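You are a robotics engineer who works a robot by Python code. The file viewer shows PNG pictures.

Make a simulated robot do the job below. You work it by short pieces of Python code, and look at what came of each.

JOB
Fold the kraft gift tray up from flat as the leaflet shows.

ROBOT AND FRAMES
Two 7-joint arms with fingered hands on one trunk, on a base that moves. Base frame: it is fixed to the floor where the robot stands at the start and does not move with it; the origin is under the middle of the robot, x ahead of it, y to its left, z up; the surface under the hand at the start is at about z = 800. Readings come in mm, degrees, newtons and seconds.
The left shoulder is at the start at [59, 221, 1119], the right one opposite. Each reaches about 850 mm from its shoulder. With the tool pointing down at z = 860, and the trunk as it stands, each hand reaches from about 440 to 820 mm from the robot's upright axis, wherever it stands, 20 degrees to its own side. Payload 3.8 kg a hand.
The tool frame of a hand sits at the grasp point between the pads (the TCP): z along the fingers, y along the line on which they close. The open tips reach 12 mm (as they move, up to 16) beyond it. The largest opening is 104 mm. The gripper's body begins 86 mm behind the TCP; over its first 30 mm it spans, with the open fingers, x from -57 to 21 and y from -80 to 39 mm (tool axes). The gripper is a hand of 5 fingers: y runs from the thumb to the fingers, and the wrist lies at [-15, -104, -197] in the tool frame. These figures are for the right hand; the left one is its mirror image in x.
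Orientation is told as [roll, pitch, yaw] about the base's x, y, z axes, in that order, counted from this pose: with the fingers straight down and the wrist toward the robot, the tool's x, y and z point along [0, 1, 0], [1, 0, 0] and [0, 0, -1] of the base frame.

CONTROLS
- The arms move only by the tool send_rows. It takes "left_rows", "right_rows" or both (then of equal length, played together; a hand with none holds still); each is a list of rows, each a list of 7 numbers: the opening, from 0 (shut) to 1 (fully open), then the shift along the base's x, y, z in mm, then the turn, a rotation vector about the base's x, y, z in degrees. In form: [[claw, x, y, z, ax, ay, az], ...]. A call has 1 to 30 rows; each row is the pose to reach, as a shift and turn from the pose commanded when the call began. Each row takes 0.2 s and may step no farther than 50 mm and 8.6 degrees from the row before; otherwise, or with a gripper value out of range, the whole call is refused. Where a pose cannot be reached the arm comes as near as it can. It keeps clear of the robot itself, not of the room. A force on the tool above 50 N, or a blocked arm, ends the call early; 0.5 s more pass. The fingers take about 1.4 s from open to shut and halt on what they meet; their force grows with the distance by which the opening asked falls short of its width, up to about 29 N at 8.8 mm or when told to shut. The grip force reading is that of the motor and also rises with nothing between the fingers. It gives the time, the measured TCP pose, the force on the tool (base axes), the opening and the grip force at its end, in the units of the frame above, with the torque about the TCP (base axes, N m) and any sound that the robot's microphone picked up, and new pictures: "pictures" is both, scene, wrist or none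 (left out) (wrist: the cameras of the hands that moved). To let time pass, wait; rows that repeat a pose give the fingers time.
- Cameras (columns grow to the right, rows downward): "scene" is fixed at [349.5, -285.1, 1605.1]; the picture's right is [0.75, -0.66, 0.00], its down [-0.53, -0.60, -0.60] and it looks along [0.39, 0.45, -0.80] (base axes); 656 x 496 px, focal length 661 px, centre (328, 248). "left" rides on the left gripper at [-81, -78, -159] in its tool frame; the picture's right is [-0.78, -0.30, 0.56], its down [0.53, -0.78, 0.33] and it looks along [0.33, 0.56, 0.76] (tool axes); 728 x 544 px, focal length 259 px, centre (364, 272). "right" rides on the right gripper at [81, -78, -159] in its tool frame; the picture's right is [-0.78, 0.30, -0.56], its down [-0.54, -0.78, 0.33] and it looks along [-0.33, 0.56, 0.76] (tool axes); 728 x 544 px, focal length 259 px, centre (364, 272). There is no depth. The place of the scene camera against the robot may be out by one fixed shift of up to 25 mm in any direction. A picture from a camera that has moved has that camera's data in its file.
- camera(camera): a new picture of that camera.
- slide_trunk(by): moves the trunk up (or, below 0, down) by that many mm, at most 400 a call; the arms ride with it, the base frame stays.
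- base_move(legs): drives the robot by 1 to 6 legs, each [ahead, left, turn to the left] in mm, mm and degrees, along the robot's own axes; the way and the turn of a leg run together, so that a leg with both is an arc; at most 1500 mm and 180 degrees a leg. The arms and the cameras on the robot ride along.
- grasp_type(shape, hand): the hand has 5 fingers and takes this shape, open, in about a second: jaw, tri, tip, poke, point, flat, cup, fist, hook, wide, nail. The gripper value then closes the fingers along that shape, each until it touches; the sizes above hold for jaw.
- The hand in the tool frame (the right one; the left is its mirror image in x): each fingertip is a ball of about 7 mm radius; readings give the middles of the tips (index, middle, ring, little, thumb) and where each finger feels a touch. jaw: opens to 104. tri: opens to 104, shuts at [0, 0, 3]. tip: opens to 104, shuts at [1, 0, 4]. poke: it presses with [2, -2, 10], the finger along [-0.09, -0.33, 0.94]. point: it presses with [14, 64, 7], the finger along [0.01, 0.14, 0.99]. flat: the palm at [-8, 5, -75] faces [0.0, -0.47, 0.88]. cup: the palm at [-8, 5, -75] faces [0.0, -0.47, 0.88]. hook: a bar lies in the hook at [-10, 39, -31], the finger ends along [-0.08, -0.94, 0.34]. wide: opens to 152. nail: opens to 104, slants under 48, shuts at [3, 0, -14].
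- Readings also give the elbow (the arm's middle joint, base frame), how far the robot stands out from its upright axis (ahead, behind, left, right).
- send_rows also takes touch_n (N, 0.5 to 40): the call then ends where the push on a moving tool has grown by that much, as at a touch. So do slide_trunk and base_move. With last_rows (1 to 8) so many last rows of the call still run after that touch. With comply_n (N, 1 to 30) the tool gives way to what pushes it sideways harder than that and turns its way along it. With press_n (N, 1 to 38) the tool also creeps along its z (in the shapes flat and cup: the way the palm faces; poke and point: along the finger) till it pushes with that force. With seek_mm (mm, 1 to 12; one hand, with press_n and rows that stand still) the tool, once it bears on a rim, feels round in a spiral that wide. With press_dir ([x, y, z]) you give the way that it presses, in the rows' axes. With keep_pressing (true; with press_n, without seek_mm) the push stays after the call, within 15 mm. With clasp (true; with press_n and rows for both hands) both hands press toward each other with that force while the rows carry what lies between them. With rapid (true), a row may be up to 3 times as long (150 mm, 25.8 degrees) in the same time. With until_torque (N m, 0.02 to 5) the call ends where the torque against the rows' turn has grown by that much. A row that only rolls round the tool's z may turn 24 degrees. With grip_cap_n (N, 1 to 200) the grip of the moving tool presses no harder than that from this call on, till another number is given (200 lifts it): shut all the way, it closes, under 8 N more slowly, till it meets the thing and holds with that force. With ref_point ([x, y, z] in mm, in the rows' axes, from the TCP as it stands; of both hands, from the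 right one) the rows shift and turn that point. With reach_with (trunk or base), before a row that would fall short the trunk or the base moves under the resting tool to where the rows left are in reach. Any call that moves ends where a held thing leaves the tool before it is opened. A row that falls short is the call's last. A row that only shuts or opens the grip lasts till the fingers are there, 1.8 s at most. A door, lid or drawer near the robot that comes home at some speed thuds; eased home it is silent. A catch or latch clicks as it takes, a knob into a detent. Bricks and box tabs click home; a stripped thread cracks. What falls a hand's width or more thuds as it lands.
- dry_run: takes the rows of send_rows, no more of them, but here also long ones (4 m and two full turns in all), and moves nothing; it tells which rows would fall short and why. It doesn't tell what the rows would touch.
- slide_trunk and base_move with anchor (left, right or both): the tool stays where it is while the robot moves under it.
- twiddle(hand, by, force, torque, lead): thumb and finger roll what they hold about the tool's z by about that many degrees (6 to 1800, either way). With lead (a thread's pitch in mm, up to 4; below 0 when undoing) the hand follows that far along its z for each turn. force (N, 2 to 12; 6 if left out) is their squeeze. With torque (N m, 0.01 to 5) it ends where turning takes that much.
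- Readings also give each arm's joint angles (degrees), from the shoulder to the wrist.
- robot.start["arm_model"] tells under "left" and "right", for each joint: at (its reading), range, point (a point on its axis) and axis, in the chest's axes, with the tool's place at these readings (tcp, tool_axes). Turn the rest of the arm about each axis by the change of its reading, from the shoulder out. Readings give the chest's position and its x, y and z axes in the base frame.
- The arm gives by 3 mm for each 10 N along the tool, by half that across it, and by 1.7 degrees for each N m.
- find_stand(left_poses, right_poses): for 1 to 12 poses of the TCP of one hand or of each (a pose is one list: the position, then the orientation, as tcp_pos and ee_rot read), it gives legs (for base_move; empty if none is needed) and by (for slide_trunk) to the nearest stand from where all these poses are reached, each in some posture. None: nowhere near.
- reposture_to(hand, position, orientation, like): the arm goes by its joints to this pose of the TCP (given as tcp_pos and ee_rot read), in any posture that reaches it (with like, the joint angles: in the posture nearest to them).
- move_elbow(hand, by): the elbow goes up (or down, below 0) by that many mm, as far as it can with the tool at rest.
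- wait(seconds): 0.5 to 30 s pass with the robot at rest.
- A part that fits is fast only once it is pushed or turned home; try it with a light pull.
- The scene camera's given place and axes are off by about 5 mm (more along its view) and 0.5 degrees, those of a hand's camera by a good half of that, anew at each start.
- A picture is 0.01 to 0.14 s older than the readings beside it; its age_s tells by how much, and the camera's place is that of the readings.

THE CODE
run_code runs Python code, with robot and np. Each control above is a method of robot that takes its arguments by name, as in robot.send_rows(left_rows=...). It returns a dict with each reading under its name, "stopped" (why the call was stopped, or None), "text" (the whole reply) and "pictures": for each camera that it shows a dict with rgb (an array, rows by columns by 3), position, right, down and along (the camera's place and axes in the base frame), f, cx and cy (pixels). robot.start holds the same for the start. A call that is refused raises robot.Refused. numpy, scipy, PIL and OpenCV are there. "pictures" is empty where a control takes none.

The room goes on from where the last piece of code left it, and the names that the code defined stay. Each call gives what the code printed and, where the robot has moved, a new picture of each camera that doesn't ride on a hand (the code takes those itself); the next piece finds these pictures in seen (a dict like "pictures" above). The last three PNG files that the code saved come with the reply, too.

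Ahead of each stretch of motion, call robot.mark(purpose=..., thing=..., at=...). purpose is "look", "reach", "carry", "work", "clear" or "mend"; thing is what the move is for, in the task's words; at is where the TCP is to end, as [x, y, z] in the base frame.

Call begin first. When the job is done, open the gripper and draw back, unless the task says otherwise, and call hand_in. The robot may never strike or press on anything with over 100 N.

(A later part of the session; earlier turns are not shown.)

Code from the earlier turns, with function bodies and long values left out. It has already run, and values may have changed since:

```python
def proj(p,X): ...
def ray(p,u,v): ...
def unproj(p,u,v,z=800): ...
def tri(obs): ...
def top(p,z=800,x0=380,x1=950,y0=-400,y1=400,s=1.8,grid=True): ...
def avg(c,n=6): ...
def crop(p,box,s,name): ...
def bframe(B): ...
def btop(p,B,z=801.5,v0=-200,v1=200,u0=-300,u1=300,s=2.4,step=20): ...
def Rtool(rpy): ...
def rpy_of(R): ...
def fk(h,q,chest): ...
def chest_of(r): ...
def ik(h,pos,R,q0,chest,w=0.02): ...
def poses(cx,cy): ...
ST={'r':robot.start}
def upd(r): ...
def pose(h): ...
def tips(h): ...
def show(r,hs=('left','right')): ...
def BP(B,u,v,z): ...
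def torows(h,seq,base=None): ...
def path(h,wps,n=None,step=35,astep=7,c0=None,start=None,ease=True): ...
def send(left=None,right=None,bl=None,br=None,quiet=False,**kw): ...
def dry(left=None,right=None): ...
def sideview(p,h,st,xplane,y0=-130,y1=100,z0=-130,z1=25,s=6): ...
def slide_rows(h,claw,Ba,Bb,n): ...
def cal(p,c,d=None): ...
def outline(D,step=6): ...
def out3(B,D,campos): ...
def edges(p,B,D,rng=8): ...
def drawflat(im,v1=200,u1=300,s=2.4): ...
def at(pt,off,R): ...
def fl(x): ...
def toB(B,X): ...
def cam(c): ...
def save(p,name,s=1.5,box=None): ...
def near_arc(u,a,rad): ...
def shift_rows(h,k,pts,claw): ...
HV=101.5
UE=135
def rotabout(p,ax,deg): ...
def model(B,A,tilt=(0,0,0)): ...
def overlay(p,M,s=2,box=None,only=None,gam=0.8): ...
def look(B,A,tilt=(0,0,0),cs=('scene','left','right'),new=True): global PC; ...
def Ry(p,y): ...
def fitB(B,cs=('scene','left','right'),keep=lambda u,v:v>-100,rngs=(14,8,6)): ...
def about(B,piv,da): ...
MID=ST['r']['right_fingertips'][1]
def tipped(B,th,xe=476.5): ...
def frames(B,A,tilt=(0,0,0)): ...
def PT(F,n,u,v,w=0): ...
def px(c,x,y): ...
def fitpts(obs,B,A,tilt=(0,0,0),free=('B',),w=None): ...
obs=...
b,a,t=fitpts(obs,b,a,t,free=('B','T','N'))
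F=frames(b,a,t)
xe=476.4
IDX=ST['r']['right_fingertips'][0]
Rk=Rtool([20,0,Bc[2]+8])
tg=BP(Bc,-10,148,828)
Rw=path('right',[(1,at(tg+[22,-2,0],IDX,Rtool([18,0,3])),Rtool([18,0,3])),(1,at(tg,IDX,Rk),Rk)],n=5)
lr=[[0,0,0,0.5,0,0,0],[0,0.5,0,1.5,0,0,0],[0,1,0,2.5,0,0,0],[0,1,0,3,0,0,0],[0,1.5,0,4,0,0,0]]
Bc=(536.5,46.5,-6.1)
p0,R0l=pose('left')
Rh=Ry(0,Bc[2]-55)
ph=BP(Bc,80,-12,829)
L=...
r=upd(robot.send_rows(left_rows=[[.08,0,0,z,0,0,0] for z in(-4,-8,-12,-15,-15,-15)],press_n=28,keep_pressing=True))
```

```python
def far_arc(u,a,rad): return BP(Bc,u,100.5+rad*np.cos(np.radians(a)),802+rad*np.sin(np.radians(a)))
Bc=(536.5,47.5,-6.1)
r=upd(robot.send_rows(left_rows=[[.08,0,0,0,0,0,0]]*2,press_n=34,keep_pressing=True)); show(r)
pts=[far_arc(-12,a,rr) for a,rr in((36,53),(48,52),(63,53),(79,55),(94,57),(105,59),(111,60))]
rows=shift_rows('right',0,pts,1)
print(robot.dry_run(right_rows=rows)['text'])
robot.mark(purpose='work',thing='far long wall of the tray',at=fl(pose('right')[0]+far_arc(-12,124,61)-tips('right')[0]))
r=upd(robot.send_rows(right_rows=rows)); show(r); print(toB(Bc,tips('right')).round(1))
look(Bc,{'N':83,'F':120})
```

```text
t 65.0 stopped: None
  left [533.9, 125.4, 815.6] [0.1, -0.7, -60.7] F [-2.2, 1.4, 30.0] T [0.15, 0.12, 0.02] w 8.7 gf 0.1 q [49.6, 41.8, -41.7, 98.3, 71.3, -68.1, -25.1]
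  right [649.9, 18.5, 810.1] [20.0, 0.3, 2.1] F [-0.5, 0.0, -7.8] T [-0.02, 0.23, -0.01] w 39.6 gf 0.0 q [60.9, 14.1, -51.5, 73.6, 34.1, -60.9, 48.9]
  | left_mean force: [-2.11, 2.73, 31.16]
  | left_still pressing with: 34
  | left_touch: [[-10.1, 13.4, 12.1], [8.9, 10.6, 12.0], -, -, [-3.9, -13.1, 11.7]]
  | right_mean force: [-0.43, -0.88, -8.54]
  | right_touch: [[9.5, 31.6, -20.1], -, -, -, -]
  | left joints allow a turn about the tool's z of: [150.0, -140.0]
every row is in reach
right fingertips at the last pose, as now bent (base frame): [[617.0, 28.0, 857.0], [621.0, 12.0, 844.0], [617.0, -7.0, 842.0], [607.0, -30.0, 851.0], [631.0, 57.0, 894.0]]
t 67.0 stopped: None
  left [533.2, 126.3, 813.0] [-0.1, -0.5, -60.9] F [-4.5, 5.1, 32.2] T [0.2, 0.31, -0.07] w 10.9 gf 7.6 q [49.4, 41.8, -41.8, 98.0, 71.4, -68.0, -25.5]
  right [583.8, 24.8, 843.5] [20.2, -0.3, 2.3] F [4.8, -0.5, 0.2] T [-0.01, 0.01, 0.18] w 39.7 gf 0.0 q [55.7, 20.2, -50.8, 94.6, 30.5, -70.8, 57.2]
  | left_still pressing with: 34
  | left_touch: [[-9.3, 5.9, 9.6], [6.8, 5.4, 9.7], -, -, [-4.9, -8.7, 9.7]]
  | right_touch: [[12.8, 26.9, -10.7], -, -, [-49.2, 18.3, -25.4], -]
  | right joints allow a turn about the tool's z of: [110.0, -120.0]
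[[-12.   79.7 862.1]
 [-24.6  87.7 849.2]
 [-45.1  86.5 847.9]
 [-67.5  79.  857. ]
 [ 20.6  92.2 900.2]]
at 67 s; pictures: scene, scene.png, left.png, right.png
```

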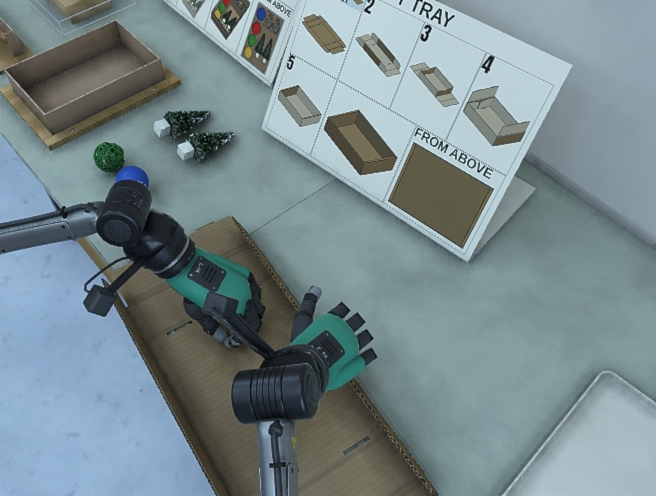

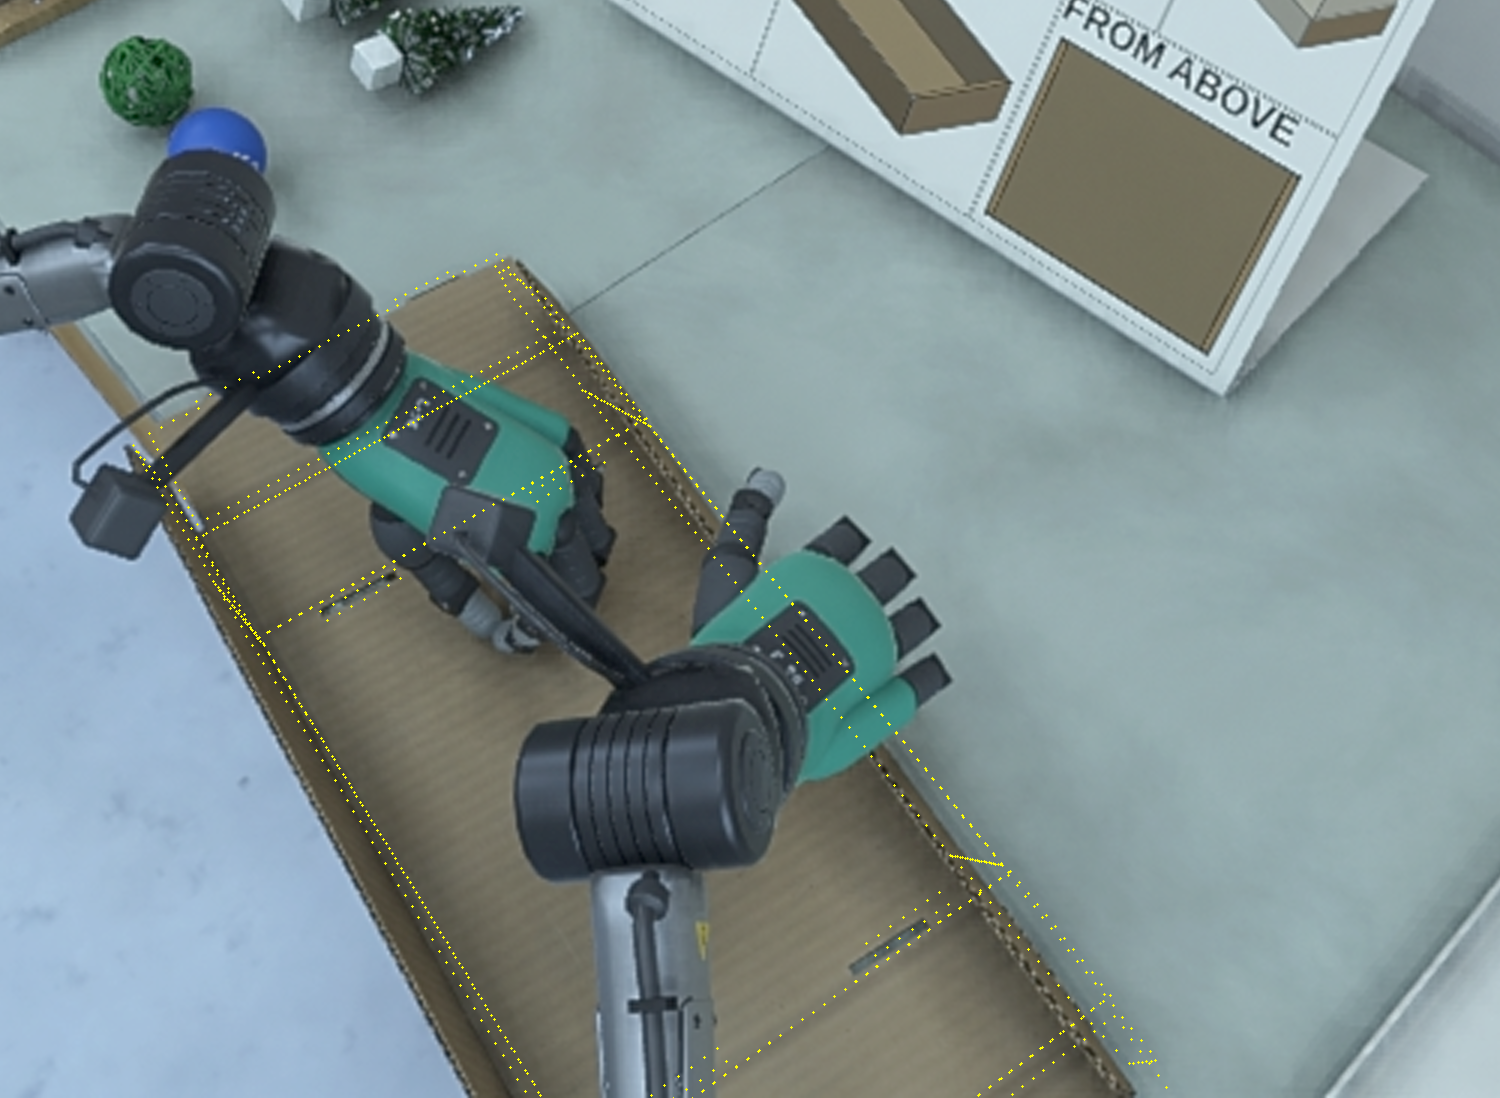

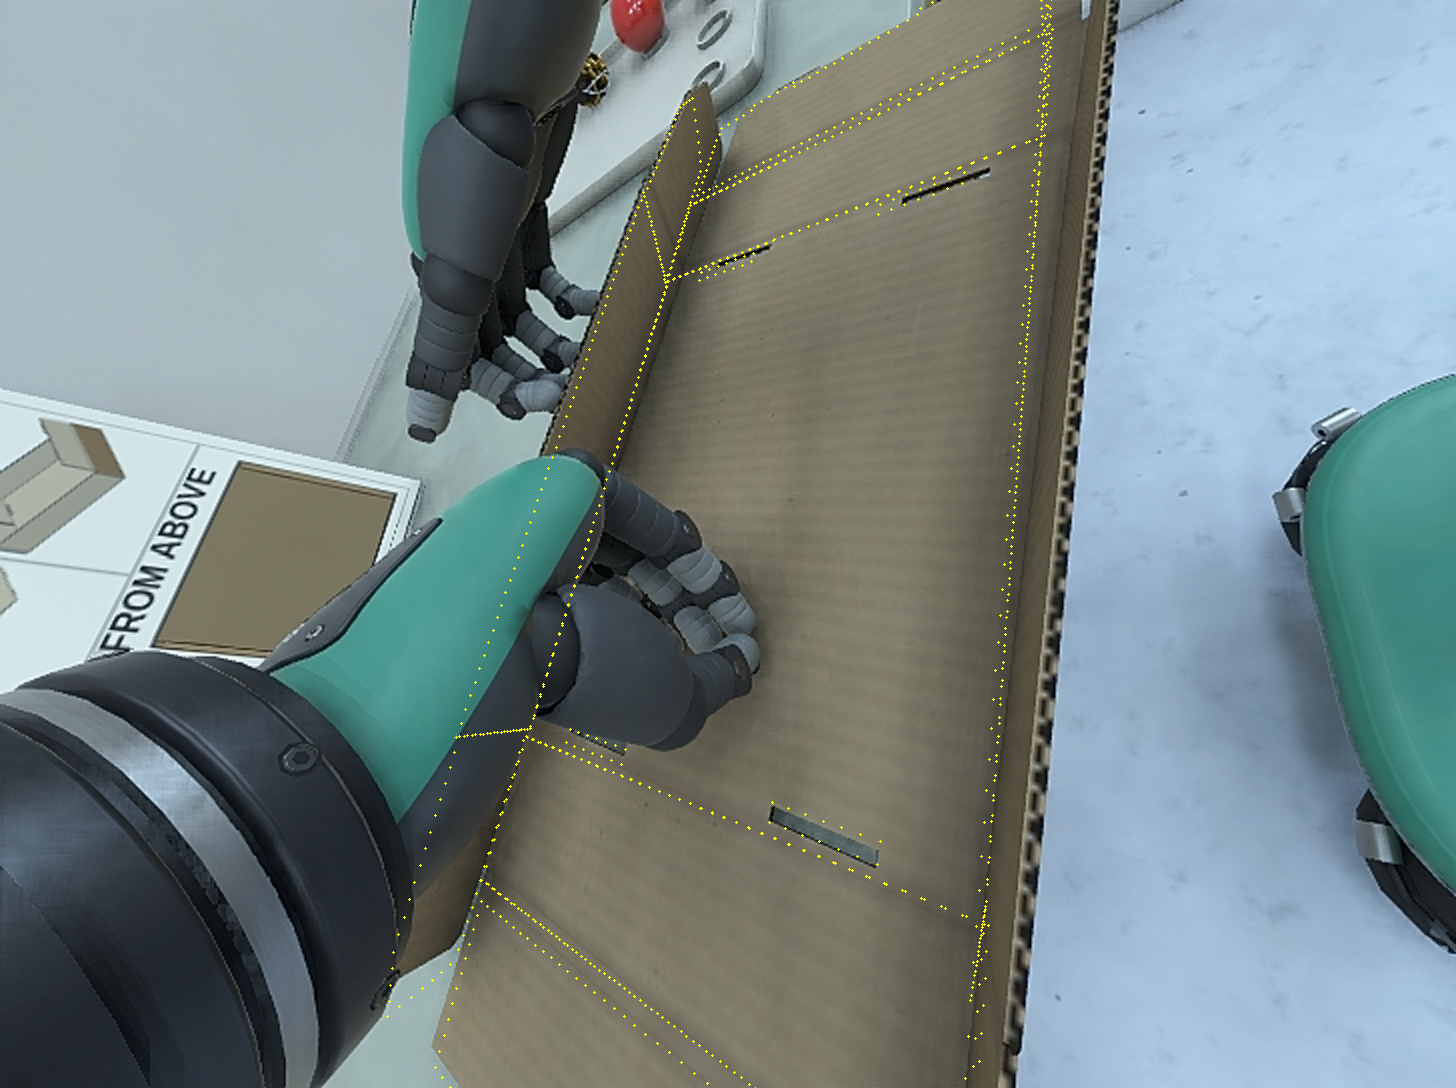

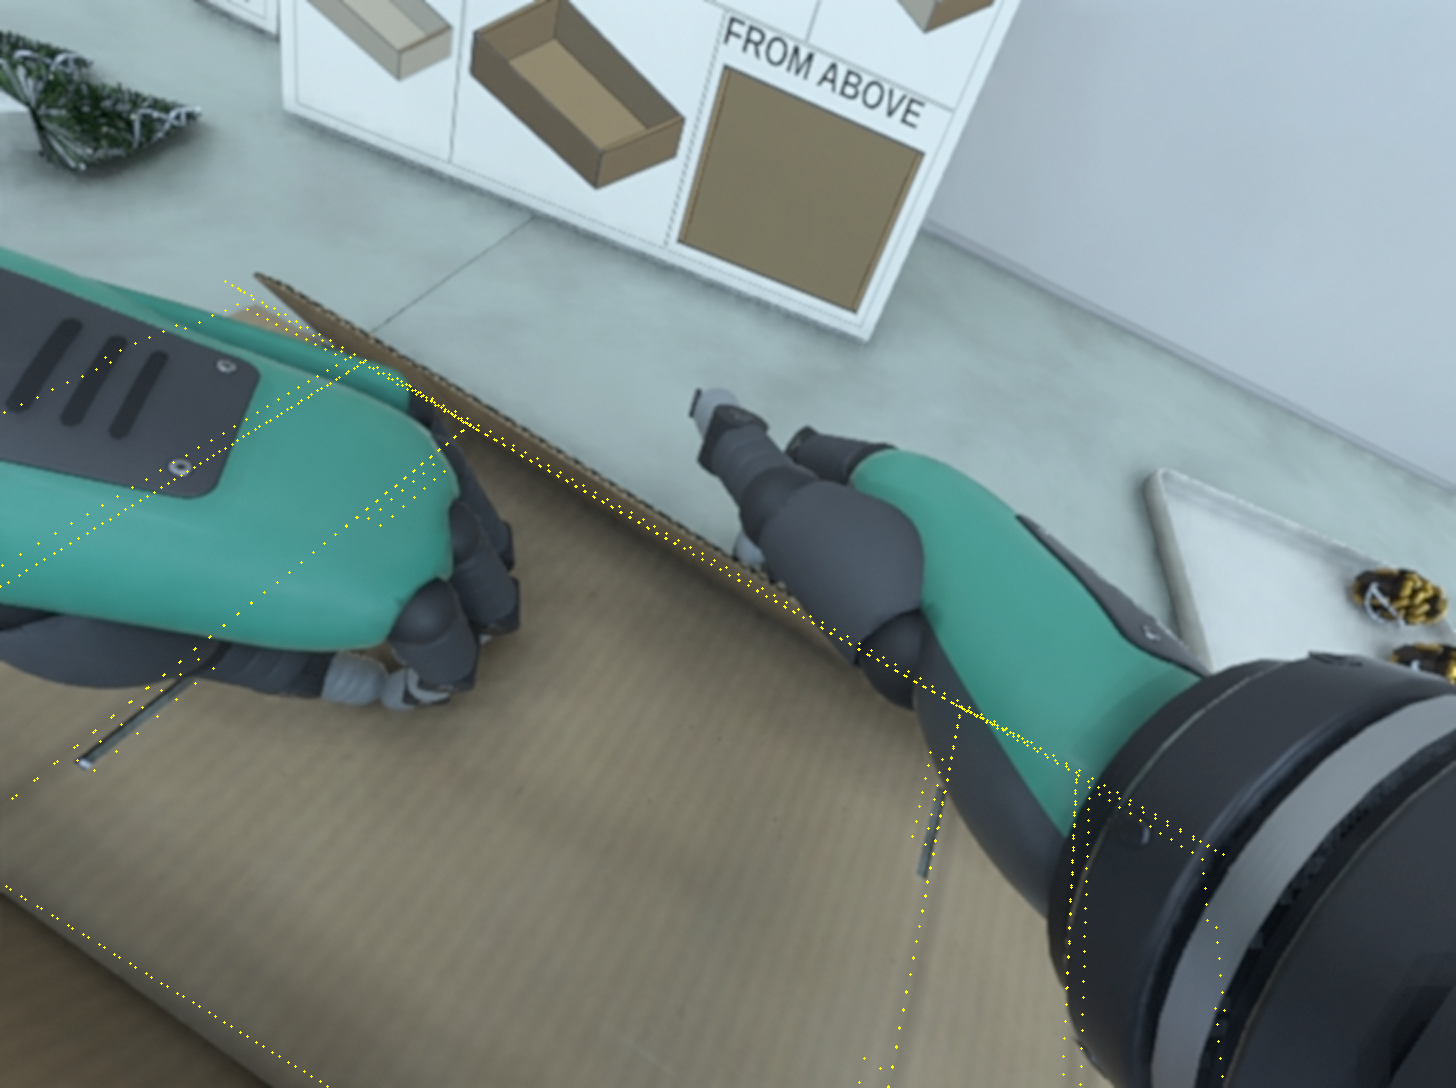

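```python
TOPF=((135,164.2),(-135,164.2)); TOPN=((135,-164.2),(-135,-164.2))
obs=[('left','floor',-132,73,718,265),('left','floor',-132,36,770,246),('left','floor',-132,-36,903,201),('left','floor',-132,-73,989,171),('left','floor',132,-36,771,814),('left','floor',132,-73,877,858),
('scene','floor',-132,36,851,970),('scene','floor',-132,73,927,925),('scene','floor',132,-36,396,576),('right','floor',-132,36,922,877),('right','floor',132,-73,82,767),
('right','F',*TOPF,640,506),('left','F',*TOPF,587,330),('scene','F',*TOPF,680,503),('left','N',*TOPN,1070,500),('scene','N',*TOPN,380,905)]
Bc,A,_=fitpts(obs,Bc,{'N':83,'F':112},free=('B','N','F'))
t=toB(Bc,tips('right')); print(t.round(1))
def far_arc(u,a,rad): return BP(Bc,u,101.5+rad*np.cos(np.radians(a)),802+rad*np.sin(np.radians(a)))
pts=[far_arc(t[0,0],a,rr) for a,rr in((111,62),(116,61.5),(121,61),(125,61),(129,61),(133,61))]
rows=shift_rows('right',0,pts,1); print(np.round(rows,1))
r=upd(robot.send_rows(right_rows=rows,touch_n=7)); show(r); print(toB(Bc,tips('right')).round(1))
look(Bc,{'N':A['N'],'F':135})
```

```text
B [530.3  46.4  -8.4] A {'N': 79.0, 'F': 113.1} tilt [0 0 0] rms 0.73 max 2.1
[[ -6.7  86.  862.1]
 [-19.   94.5 849.2]
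 [-39.5  94.3 847.9]
 [-62.2  87.6 857. ]
 [ 26.3  97.3 900.2]]
[[  1.   -6.7   1.   -2.2   0.    0.    0. ]
 [  1.  -11.4   1.7  -4.8   0.    0.    0. ]
 [  1.  -15.8   2.3  -7.8   0.    0.    0. ]
 [  1.  -19.3   2.9 -10.1   0.    0.    0. ]
 [  1.  -22.7   3.4 -12.7   0.    0.    0. ]
 [  1.  -25.9   3.8 -15.5   0.    0.    0. ]]
t 69.0 stopped: stopped in row 6 (right hand): the force on the tool changed by as much as was asked; the commanded pose now lies on the row's line, as far along as the tool got
  left [533.1, 126.0, 813.5] [-0.1, -0.7, -60.8] F [-3.5, 5.8, 32.5] T [0.11, 0.31, -0.07] w 7.9 gf 4.6 q [49.3, 41.7, -41.8, 97.8, 71.4, -67.8, -25.6]
  right [565.1, 25.8, 839.0] [20.0, -0.9, 2.6] F [4.6, -0.7, 1.7] T [-0.07, -0.06, 0.14] w 39.7 gf 0.1 q [53.7, 22.0, -52.3, 98.9, 28.7, -70.9, 59.7]
  | left_still pressing with: 34
  | left_touch: [[-8.8, 6.2, 10.2], [6.8, 4.0, 11.0], -, -, [-4.0, -8.3, 10.2]]
  | right_touch: [-, -, [-32.7, 27.3, -7.8], -, -]
  | right joints allow a turn about the tool's z of: [120.0, -130.0]
  | stopped in row 6 (right hand): the force on the tool changed by as much as was asked; the commanded pose now lies on the row's line, as far along as the tool got
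[[ -7.4  69.1 858.4]
 [-20.6  75.9 845.1]
 [-39.4  74.9 843.9]
 [-64.4  66.8 852.2]
 [ 24.8  77.8 896.1]]
at 69 s; pictures: scene, scene.png, left.png, right.png
```

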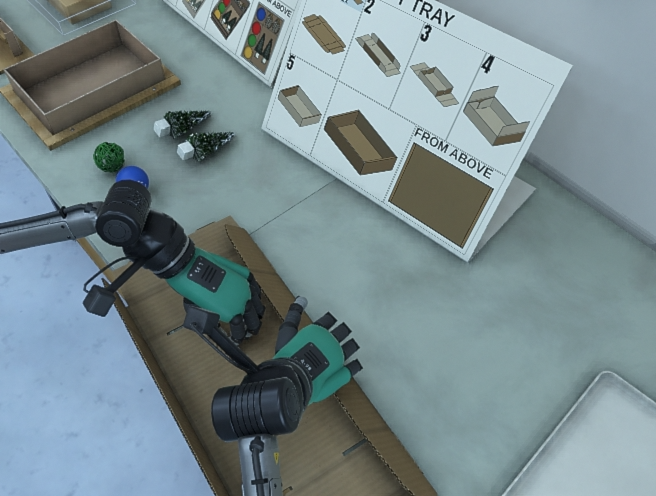

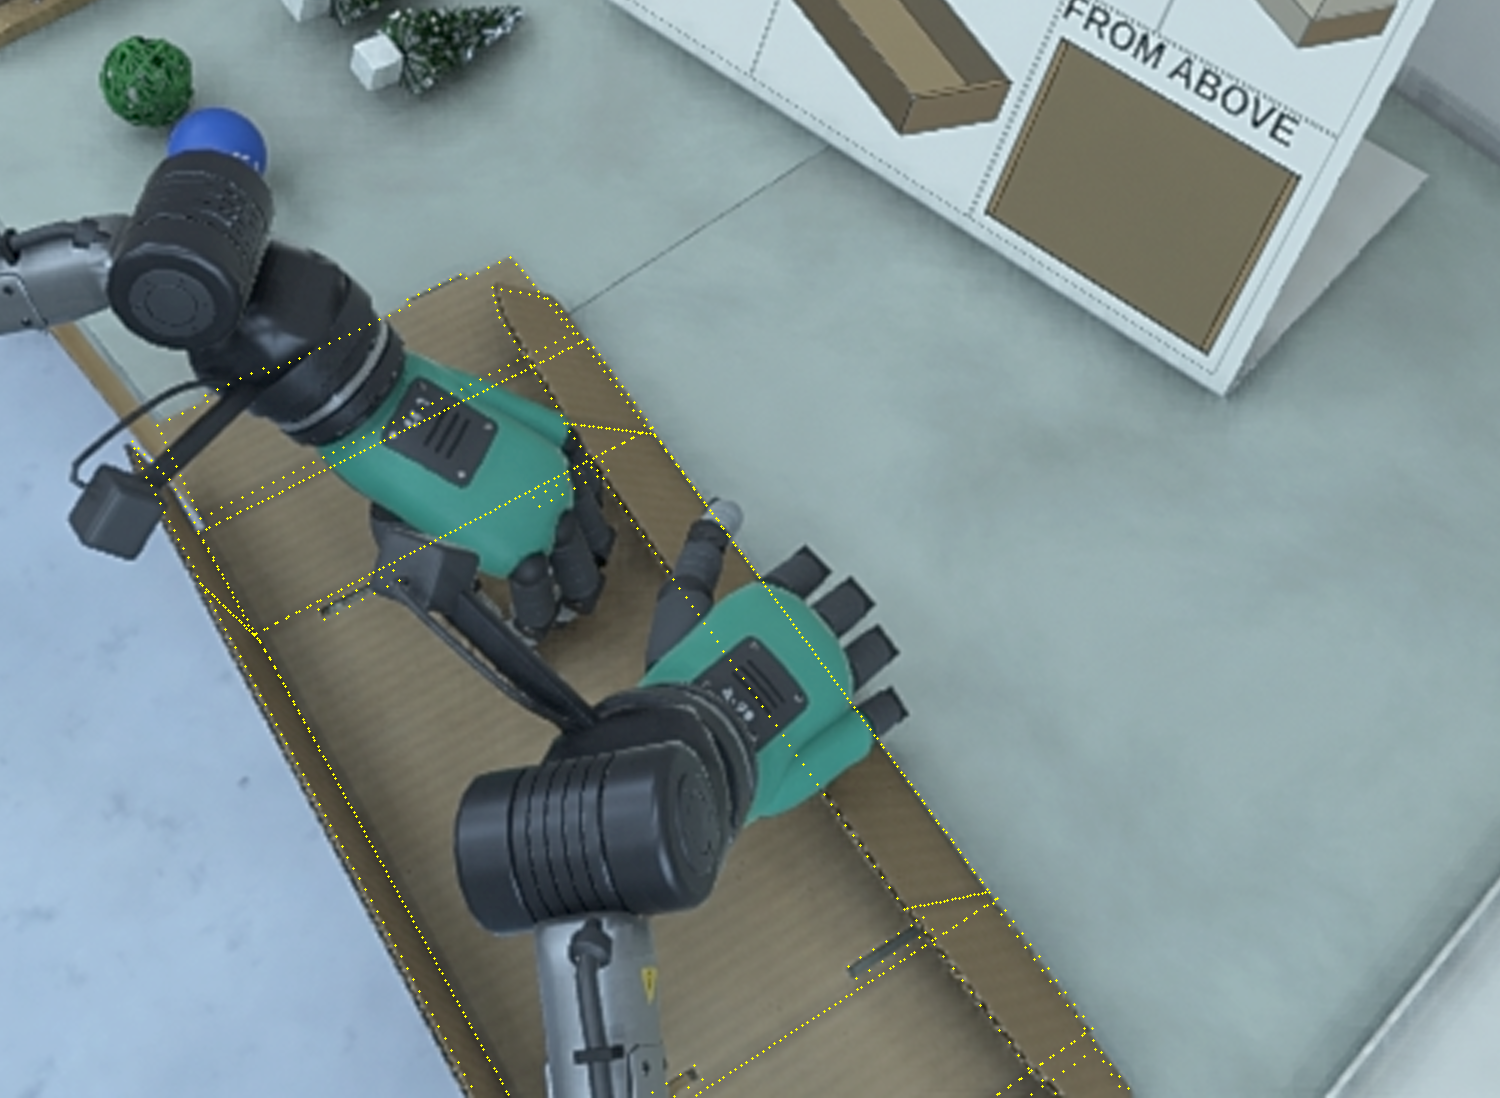

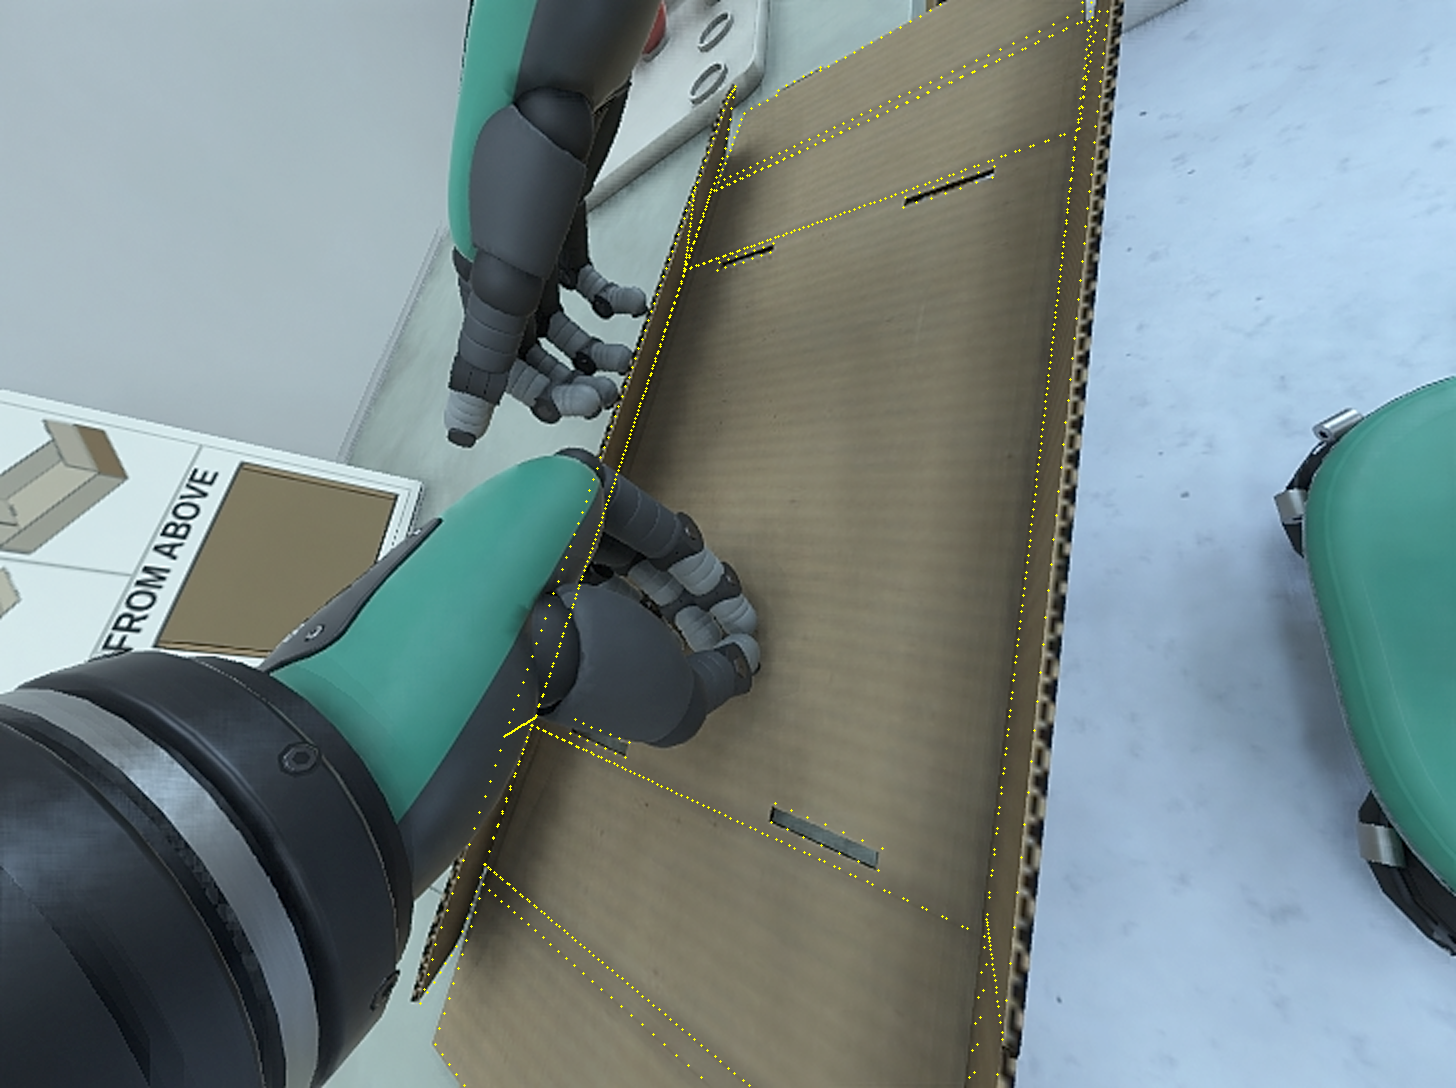

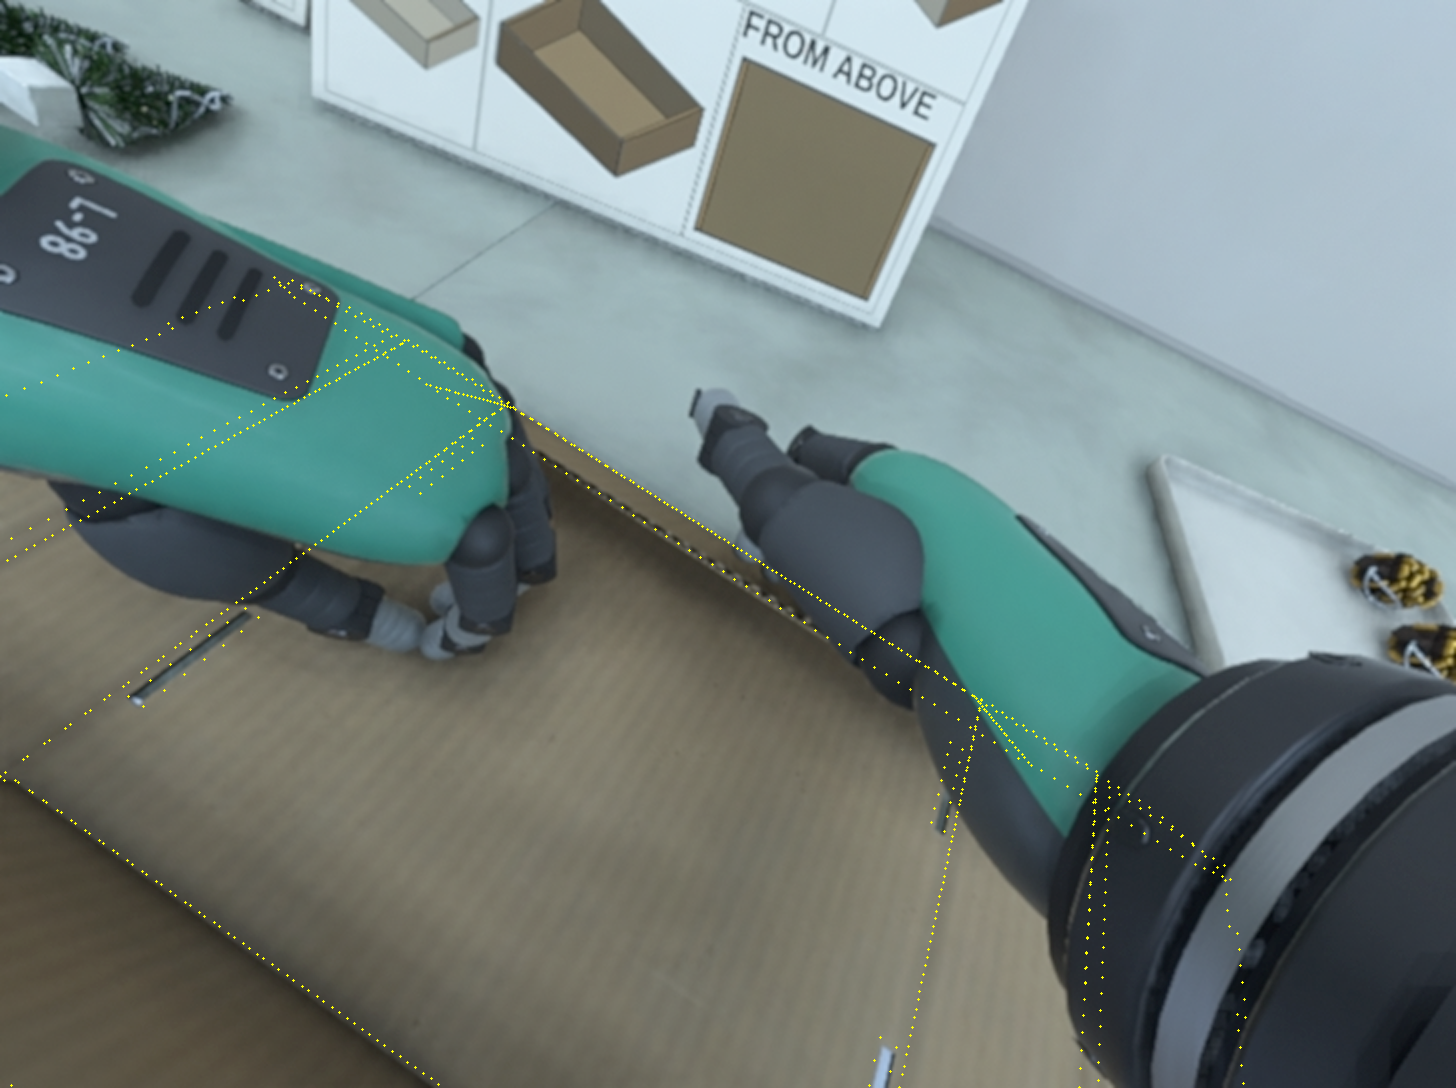

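```python
A={'N':79,'F':80}
TH1=[0.2,-58.3,2.3]
Re=Rtool([0,-35,62])
R1=Rtool([18,0,4]);R2=Rtool([12,-6,14]);R3=Rtool([0,-28,50])
wp=[(1,at(far_arc(-10,100,60),IDX,Rtool([20,0,2])),Rtool([20,0,2])),(1,at(far_arc(-20,72,62),IDX,R1),R1),(1,at(BP(Bc,-50,140,888),IDX,R2),R2),(1,at(BP(Bc,-200,128,895),TH1,R3),R3)]
Rw=path('right',wp,step=32,astep=7); print(len(Rw)); dry(None,Rw)
ch=chest_of(ST['r']); q=np.array(ST['r']['right_joint angles'])
for c,p,R in Rw:
    q,e,er=ik('right',p,R,q,ch); print(toB(Bc,p+np.array(ST['r']['right_fingertips'])@R.T)[[1,3]].round().tolist(),q.round(),round(e,1))
F=frames(Bc,A)
def earpt(n,th,s=70,h=33,w=-9,A_=None):
    a=dict(A_ or A); a[n]=th; su=1 if n[1]=='L' else -1; sv=1 if n[0]=='F' else -1
    return PT(frames(Bc,a),n,su*(UE+s),sv*(HV+h),w)
for n in('FR','NR'):
  for th in(-12,45,90,142):
    p=earpt(n,th); q,e,er=ik('right',at(p,TH1,Re),Re,q,ch); print(n,th,toB(Bc,p).round(),q.round(),round(e,1))
```

```text
10
every row is in reach
right fingertips at the last pose, as now bent (base frame): [[669.0, -109.0, 945.0], [687.0, -116.0, 941.0], [696.0, -133.0, 943.0], [698.0, -158.0, 952.0], [640.0, -81.0, 975.0]]
[[-23.0, 95.0, 848.0], [-66.0, 86.0, 856.0]] [ 56.  21. -51.  94.  31. -71.  58.] 0.0
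[[-30.0, 121.0, 849.0], [-74.0, 113.0, 857.0]] [ 59.  20. -51.  88.  34. -69.  52.] 0.0
[[-44.0, 138.0, 857.0], [-88.0, 133.0, 867.0]] [ 60.  22. -51.  87.  37. -66.  45.] 0.0
[[-62.0, 150.0, 878.0], [-106.0, 148.0, 889.0]] [ 62.  26. -50.  88.  41. -64.  36.] 0.0
[[-79.0, 160.0, 894.0], [-123.0, 162.0, 904.0]] [ 61.  30. -48.  89.  47. -58.  25.] 0.0
[[-95.0, 168.0, 910.0], [-139.0, 174.0, 919.0]] [ 60.  34. -46.  89.  55. -53.  13.] 0.0
[[-110.0, 173.0, 924.0], [-153.0, 183.0, 933.0]] [ 60.  36. -44.  88.  64. -49.  -1.] 0.0
[[-122.0, 177.0, 935.0], [-164.0, 190.0, 945.0]] [ 59.  37. -41.  86.  73. -47. -15.] 0.0
[[-132.0, 178.0, 944.0], [-173.0, 194.0, 954.0]] [ 58.  38. -38.  84.  81. -48. -26.] 0.0
[[-138.0, 178.0, 950.0], [-179.0, 195.0, 961.0]] [ 57.  38. -36.  82.  86. -49. -35.] 0.0
FR -12 [-202.  130.  830.] [ 51.  30. -27.  68. 102. -57. -67.] 0.0
FR 45 [-191.   65.  842.] [ 40.  38. -26.  90.  99. -51. -56.] 0.0
FR 90 [-144.   38.  847.] [ 39.  36. -30.  97.  91. -46. -47.] 0.0
FR 142 [-85.  58. 843.] [ 46.  28. -36.  89.  85. -44. -44.] 0.0
NR -12 [-202. -131.  830.] [ -7.  43.  -2. 133.  87. -46. -46.] 0.0
NR 45 [-191.  -65.  843.] [ 11.  39.  -9. 121.  86. -50. -44.] 0.0
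NR 90 [-144.  -39.  848.] [ 21.  33. -18. 115.  78. -51. -39.] 0.0
NR 142 [-85. -59. 844.] [ 23.  26. -25. 117.  66. -50. -31.] 0.0
at 69 s; pictures: scene
```

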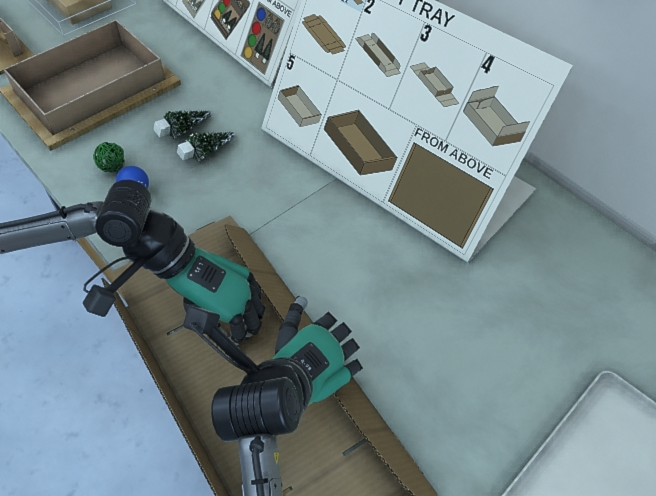

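```python
robot.mark(purpose='reach',thing='far right ear of the tray',at=fl(at(earpt('FR',-12),TH1,Re)))
r=send(None,Rw)
r=upd(robot.grasp_type(shape='jaw',hand='right')); show(r); print(toB(Bc,tips('right')).round(1))
look(Bc,A)
```

```text
t 72.5 stopped: None
  left [532.7, 124.1, 813.1] [0.1, -0.8, -60.8] F [-4.1, 5.1, 33.5] T [0.11, 0.25, -0.02] w 8.8 gf 2.7 q [49.2, 41.6, -41.9, 97.8, 71.3, -67.6, -25.6]
  right [660.9, -130.5, 915.6] [0.2, -27.5, 49.4] F [-0.3, 1.0, 0.1] T [-0.01, -0.02, 0.02] w 40.0 gf 0.0 q [58.0, 38.9, -39.0, 82.0, 87.0, -46.6, -34.6]
  | left_still pressing with: 34
  | left_touch: [[-8.9, 6.6, 10.5], [7.6, 6.4, 10.9], -, -, [-5.1, -9.7, 9.5]]
  | right joints allow a turn about the tool's z of: [190.0, -70.0]
t 73.4 stopped: None
  left [532.6, 124.0, 813.2] [0.0, -0.8, -60.8] F [-3.2, 5.1, 34.6] T [0.19, 0.29, -0.01] w 8.6 gf 2.4 q [49.2, 41.6, -41.8, 97.8, 71.3, -67.6, -25.6]
  right [660.9, -130.7, 915.5] [0.2, -27.5, 49.4] F [0.2, -0.3, -0.1] T [0.01, 0.02, 0.01] w 96.7 gf 0.3 q [57.9, 38.9, -39.0, 82.0, 87.0, -46.6, -34.6]
  | left_still pressing with: 34
  | left_touch: [[-9.0, 6.7, 11.4], [8.3, 6.6, 11.3], -, -, [-5.3, -10.1, 9.4]]
[[-110.2  177.6  936.7]
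 [-118.8  192.   939.4]
 [-126.   205.5  941.8]
 [-145.3  214.9  957.8]
 [-192.   123.   887.8]]
at 73 s; pictures: scene, scene.png, left.png, right.png
```

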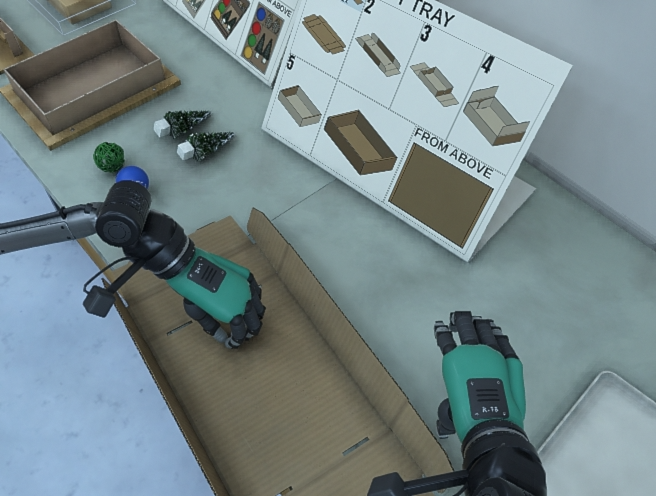

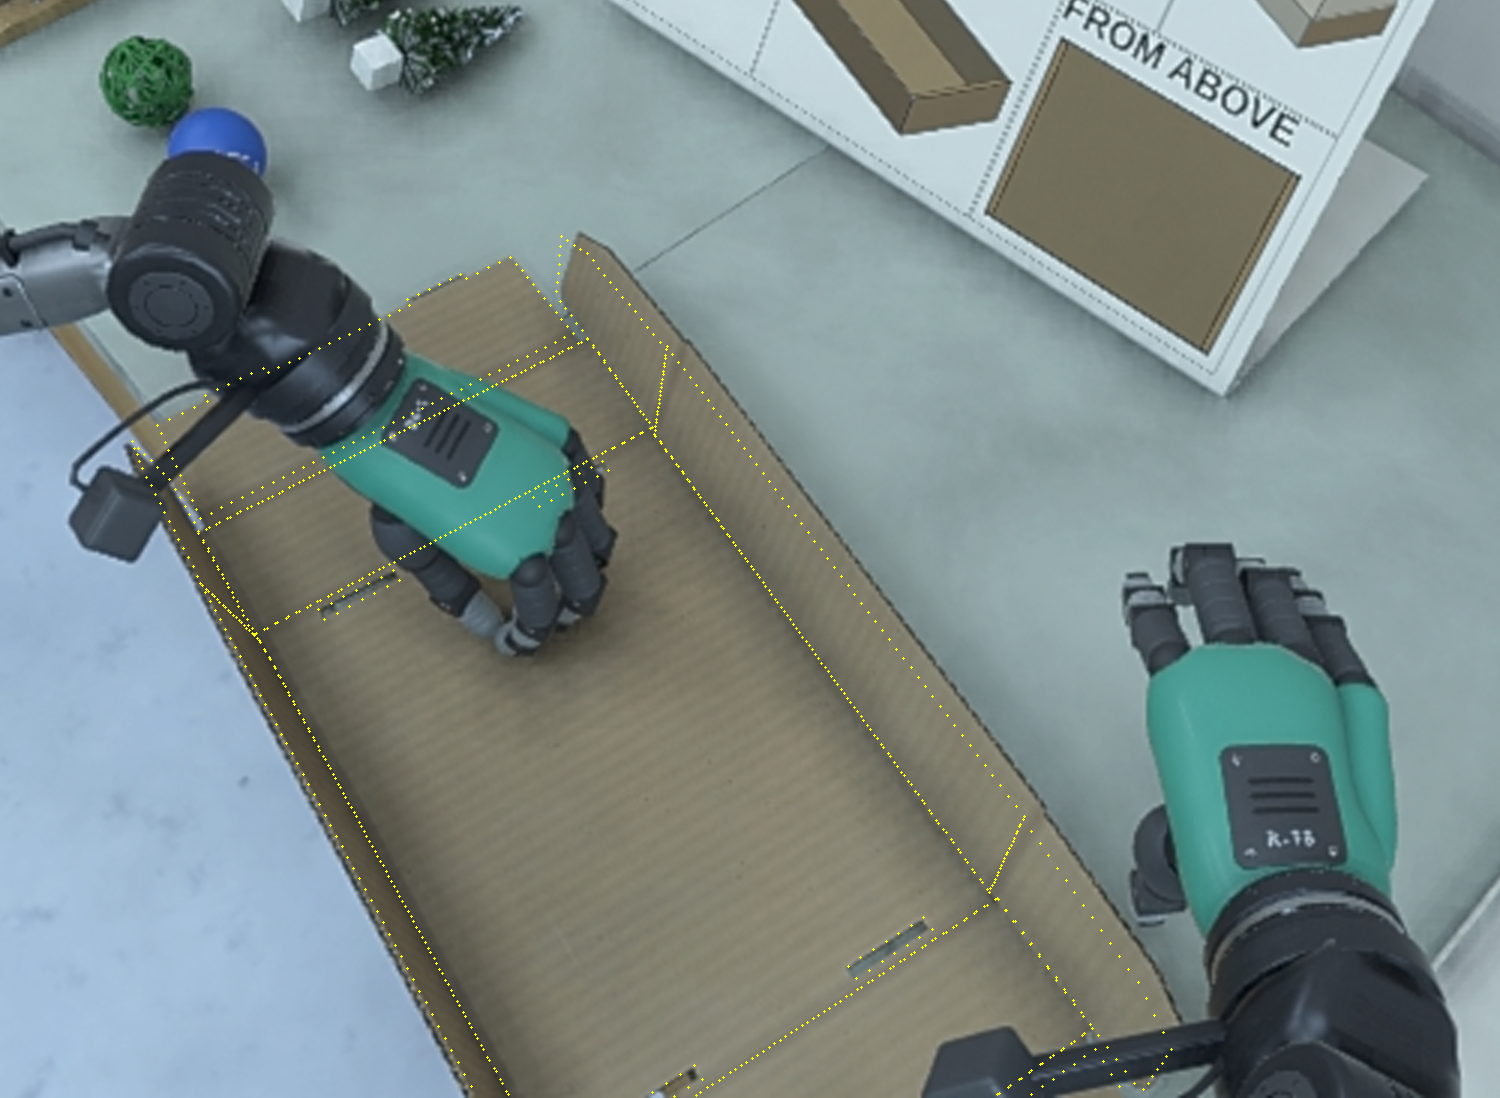

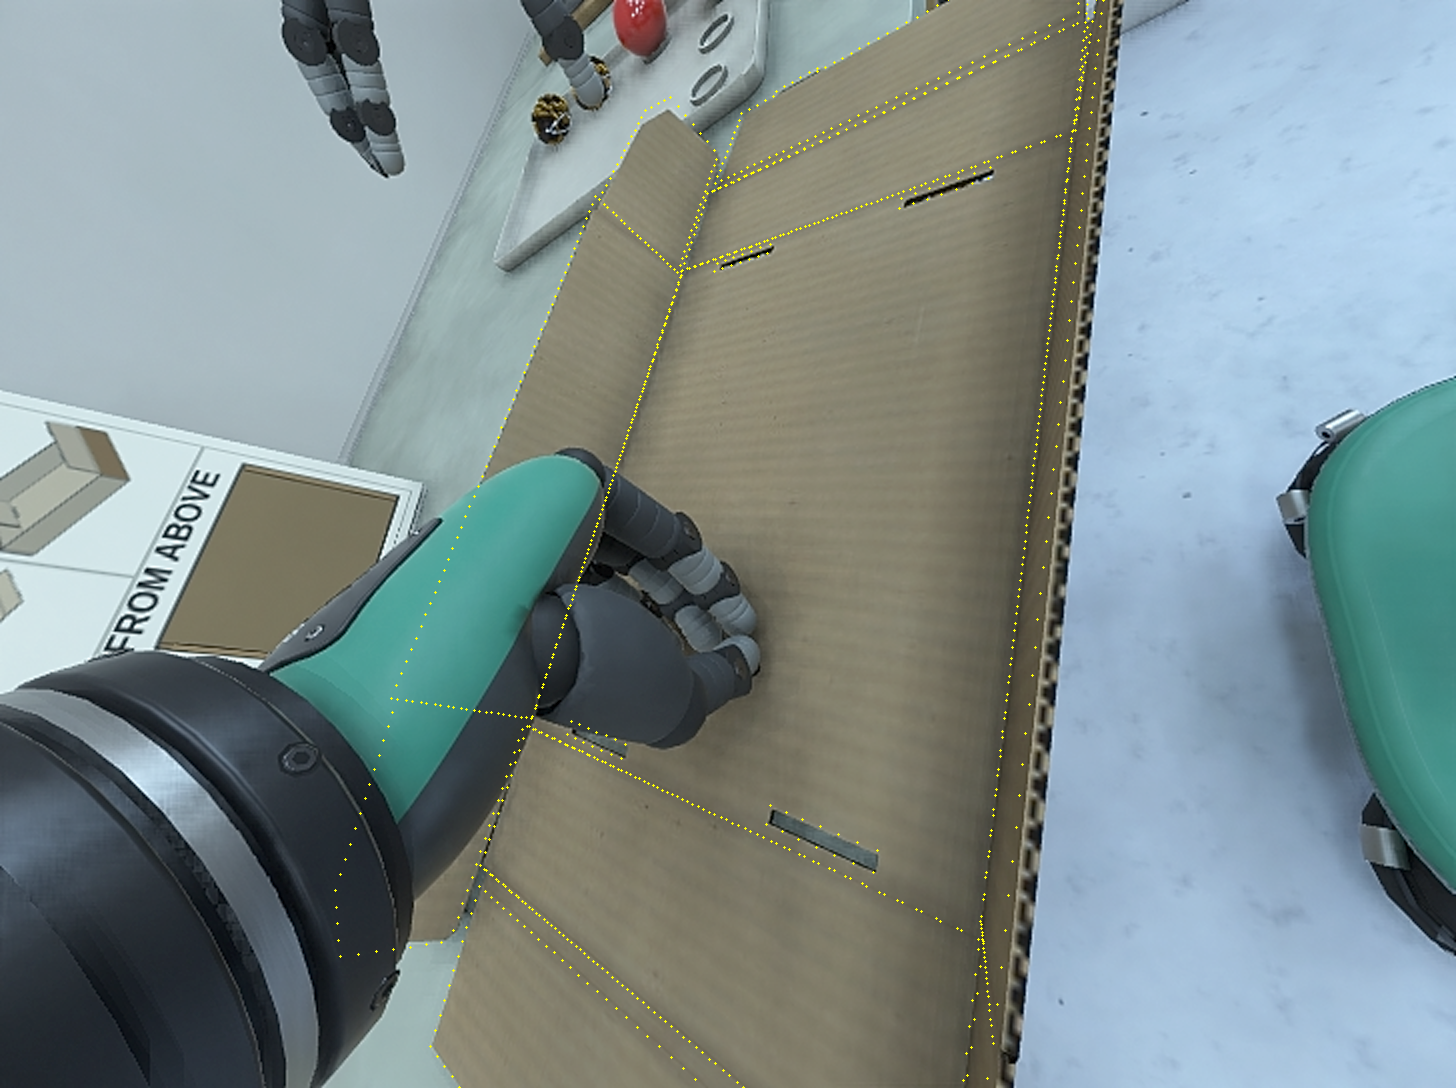

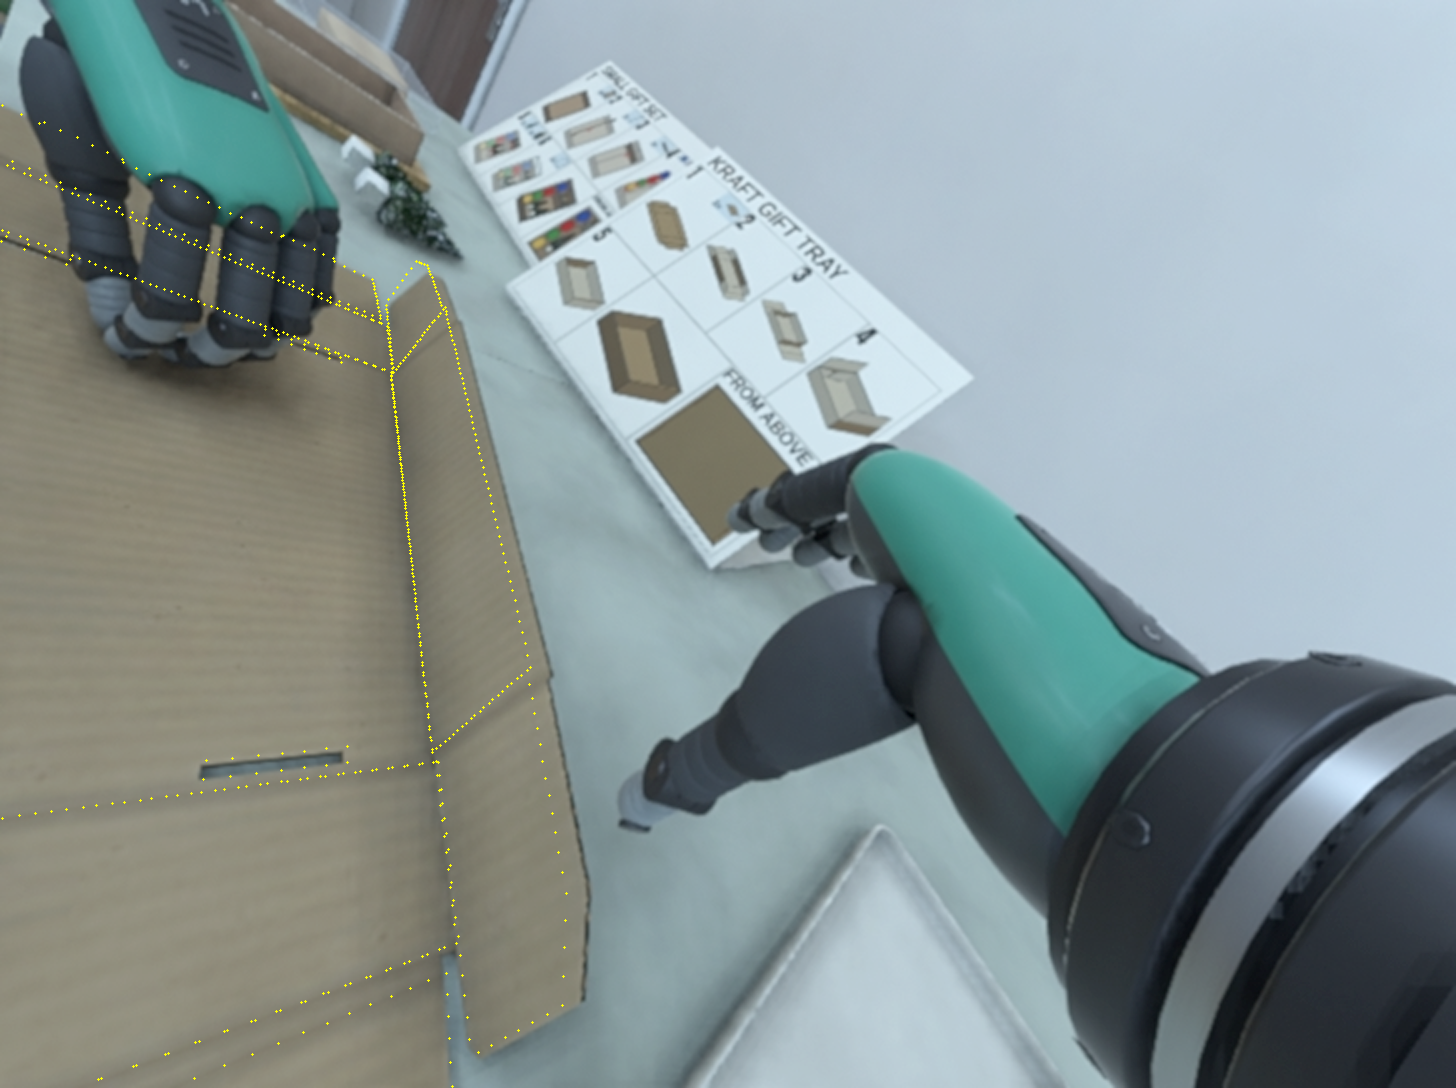

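```python
obs=[('left','floor',-132,73,721,266),('left','floor',-132,36,773,248),('left','floor',-132,-36,905,204),('left','floor',-132,-73,993,174),('left','floor',132,-36,770,817),('left','floor',132,-73,877,861),
('scene','floor',-132,36,851,970),('scene','floor',-132,73,927,925),('scene','floor',132,-36,396,576),('right','floor',-132,36,201,773),('right','floor',-132,73,342,758),
('right','F',-135,164.2,552,678),('scene','F',-135,164.2,1046,804),('scene','F',135,164.2,689,342),('scene','FL',232.2,146.3,579,233),('right','FR',-232.2,146.3,584,1000),('left','FR',-232.2,146.3,668,111),('left','N',*TOPN,1070,500),('scene','N',*TOPN,378,905)]
Bc,A,_=fitpts(obs,Bc,{'N':79,'F':70},free=('B','N','F'))
```

```text
B [529.3  46.3  -8.6] A {'N': 79.0, 'F': 67.7} tilt [0 0 0] rms 0.92 max 3.1
at 73 s; pictures: none, as the robot has not moved
```

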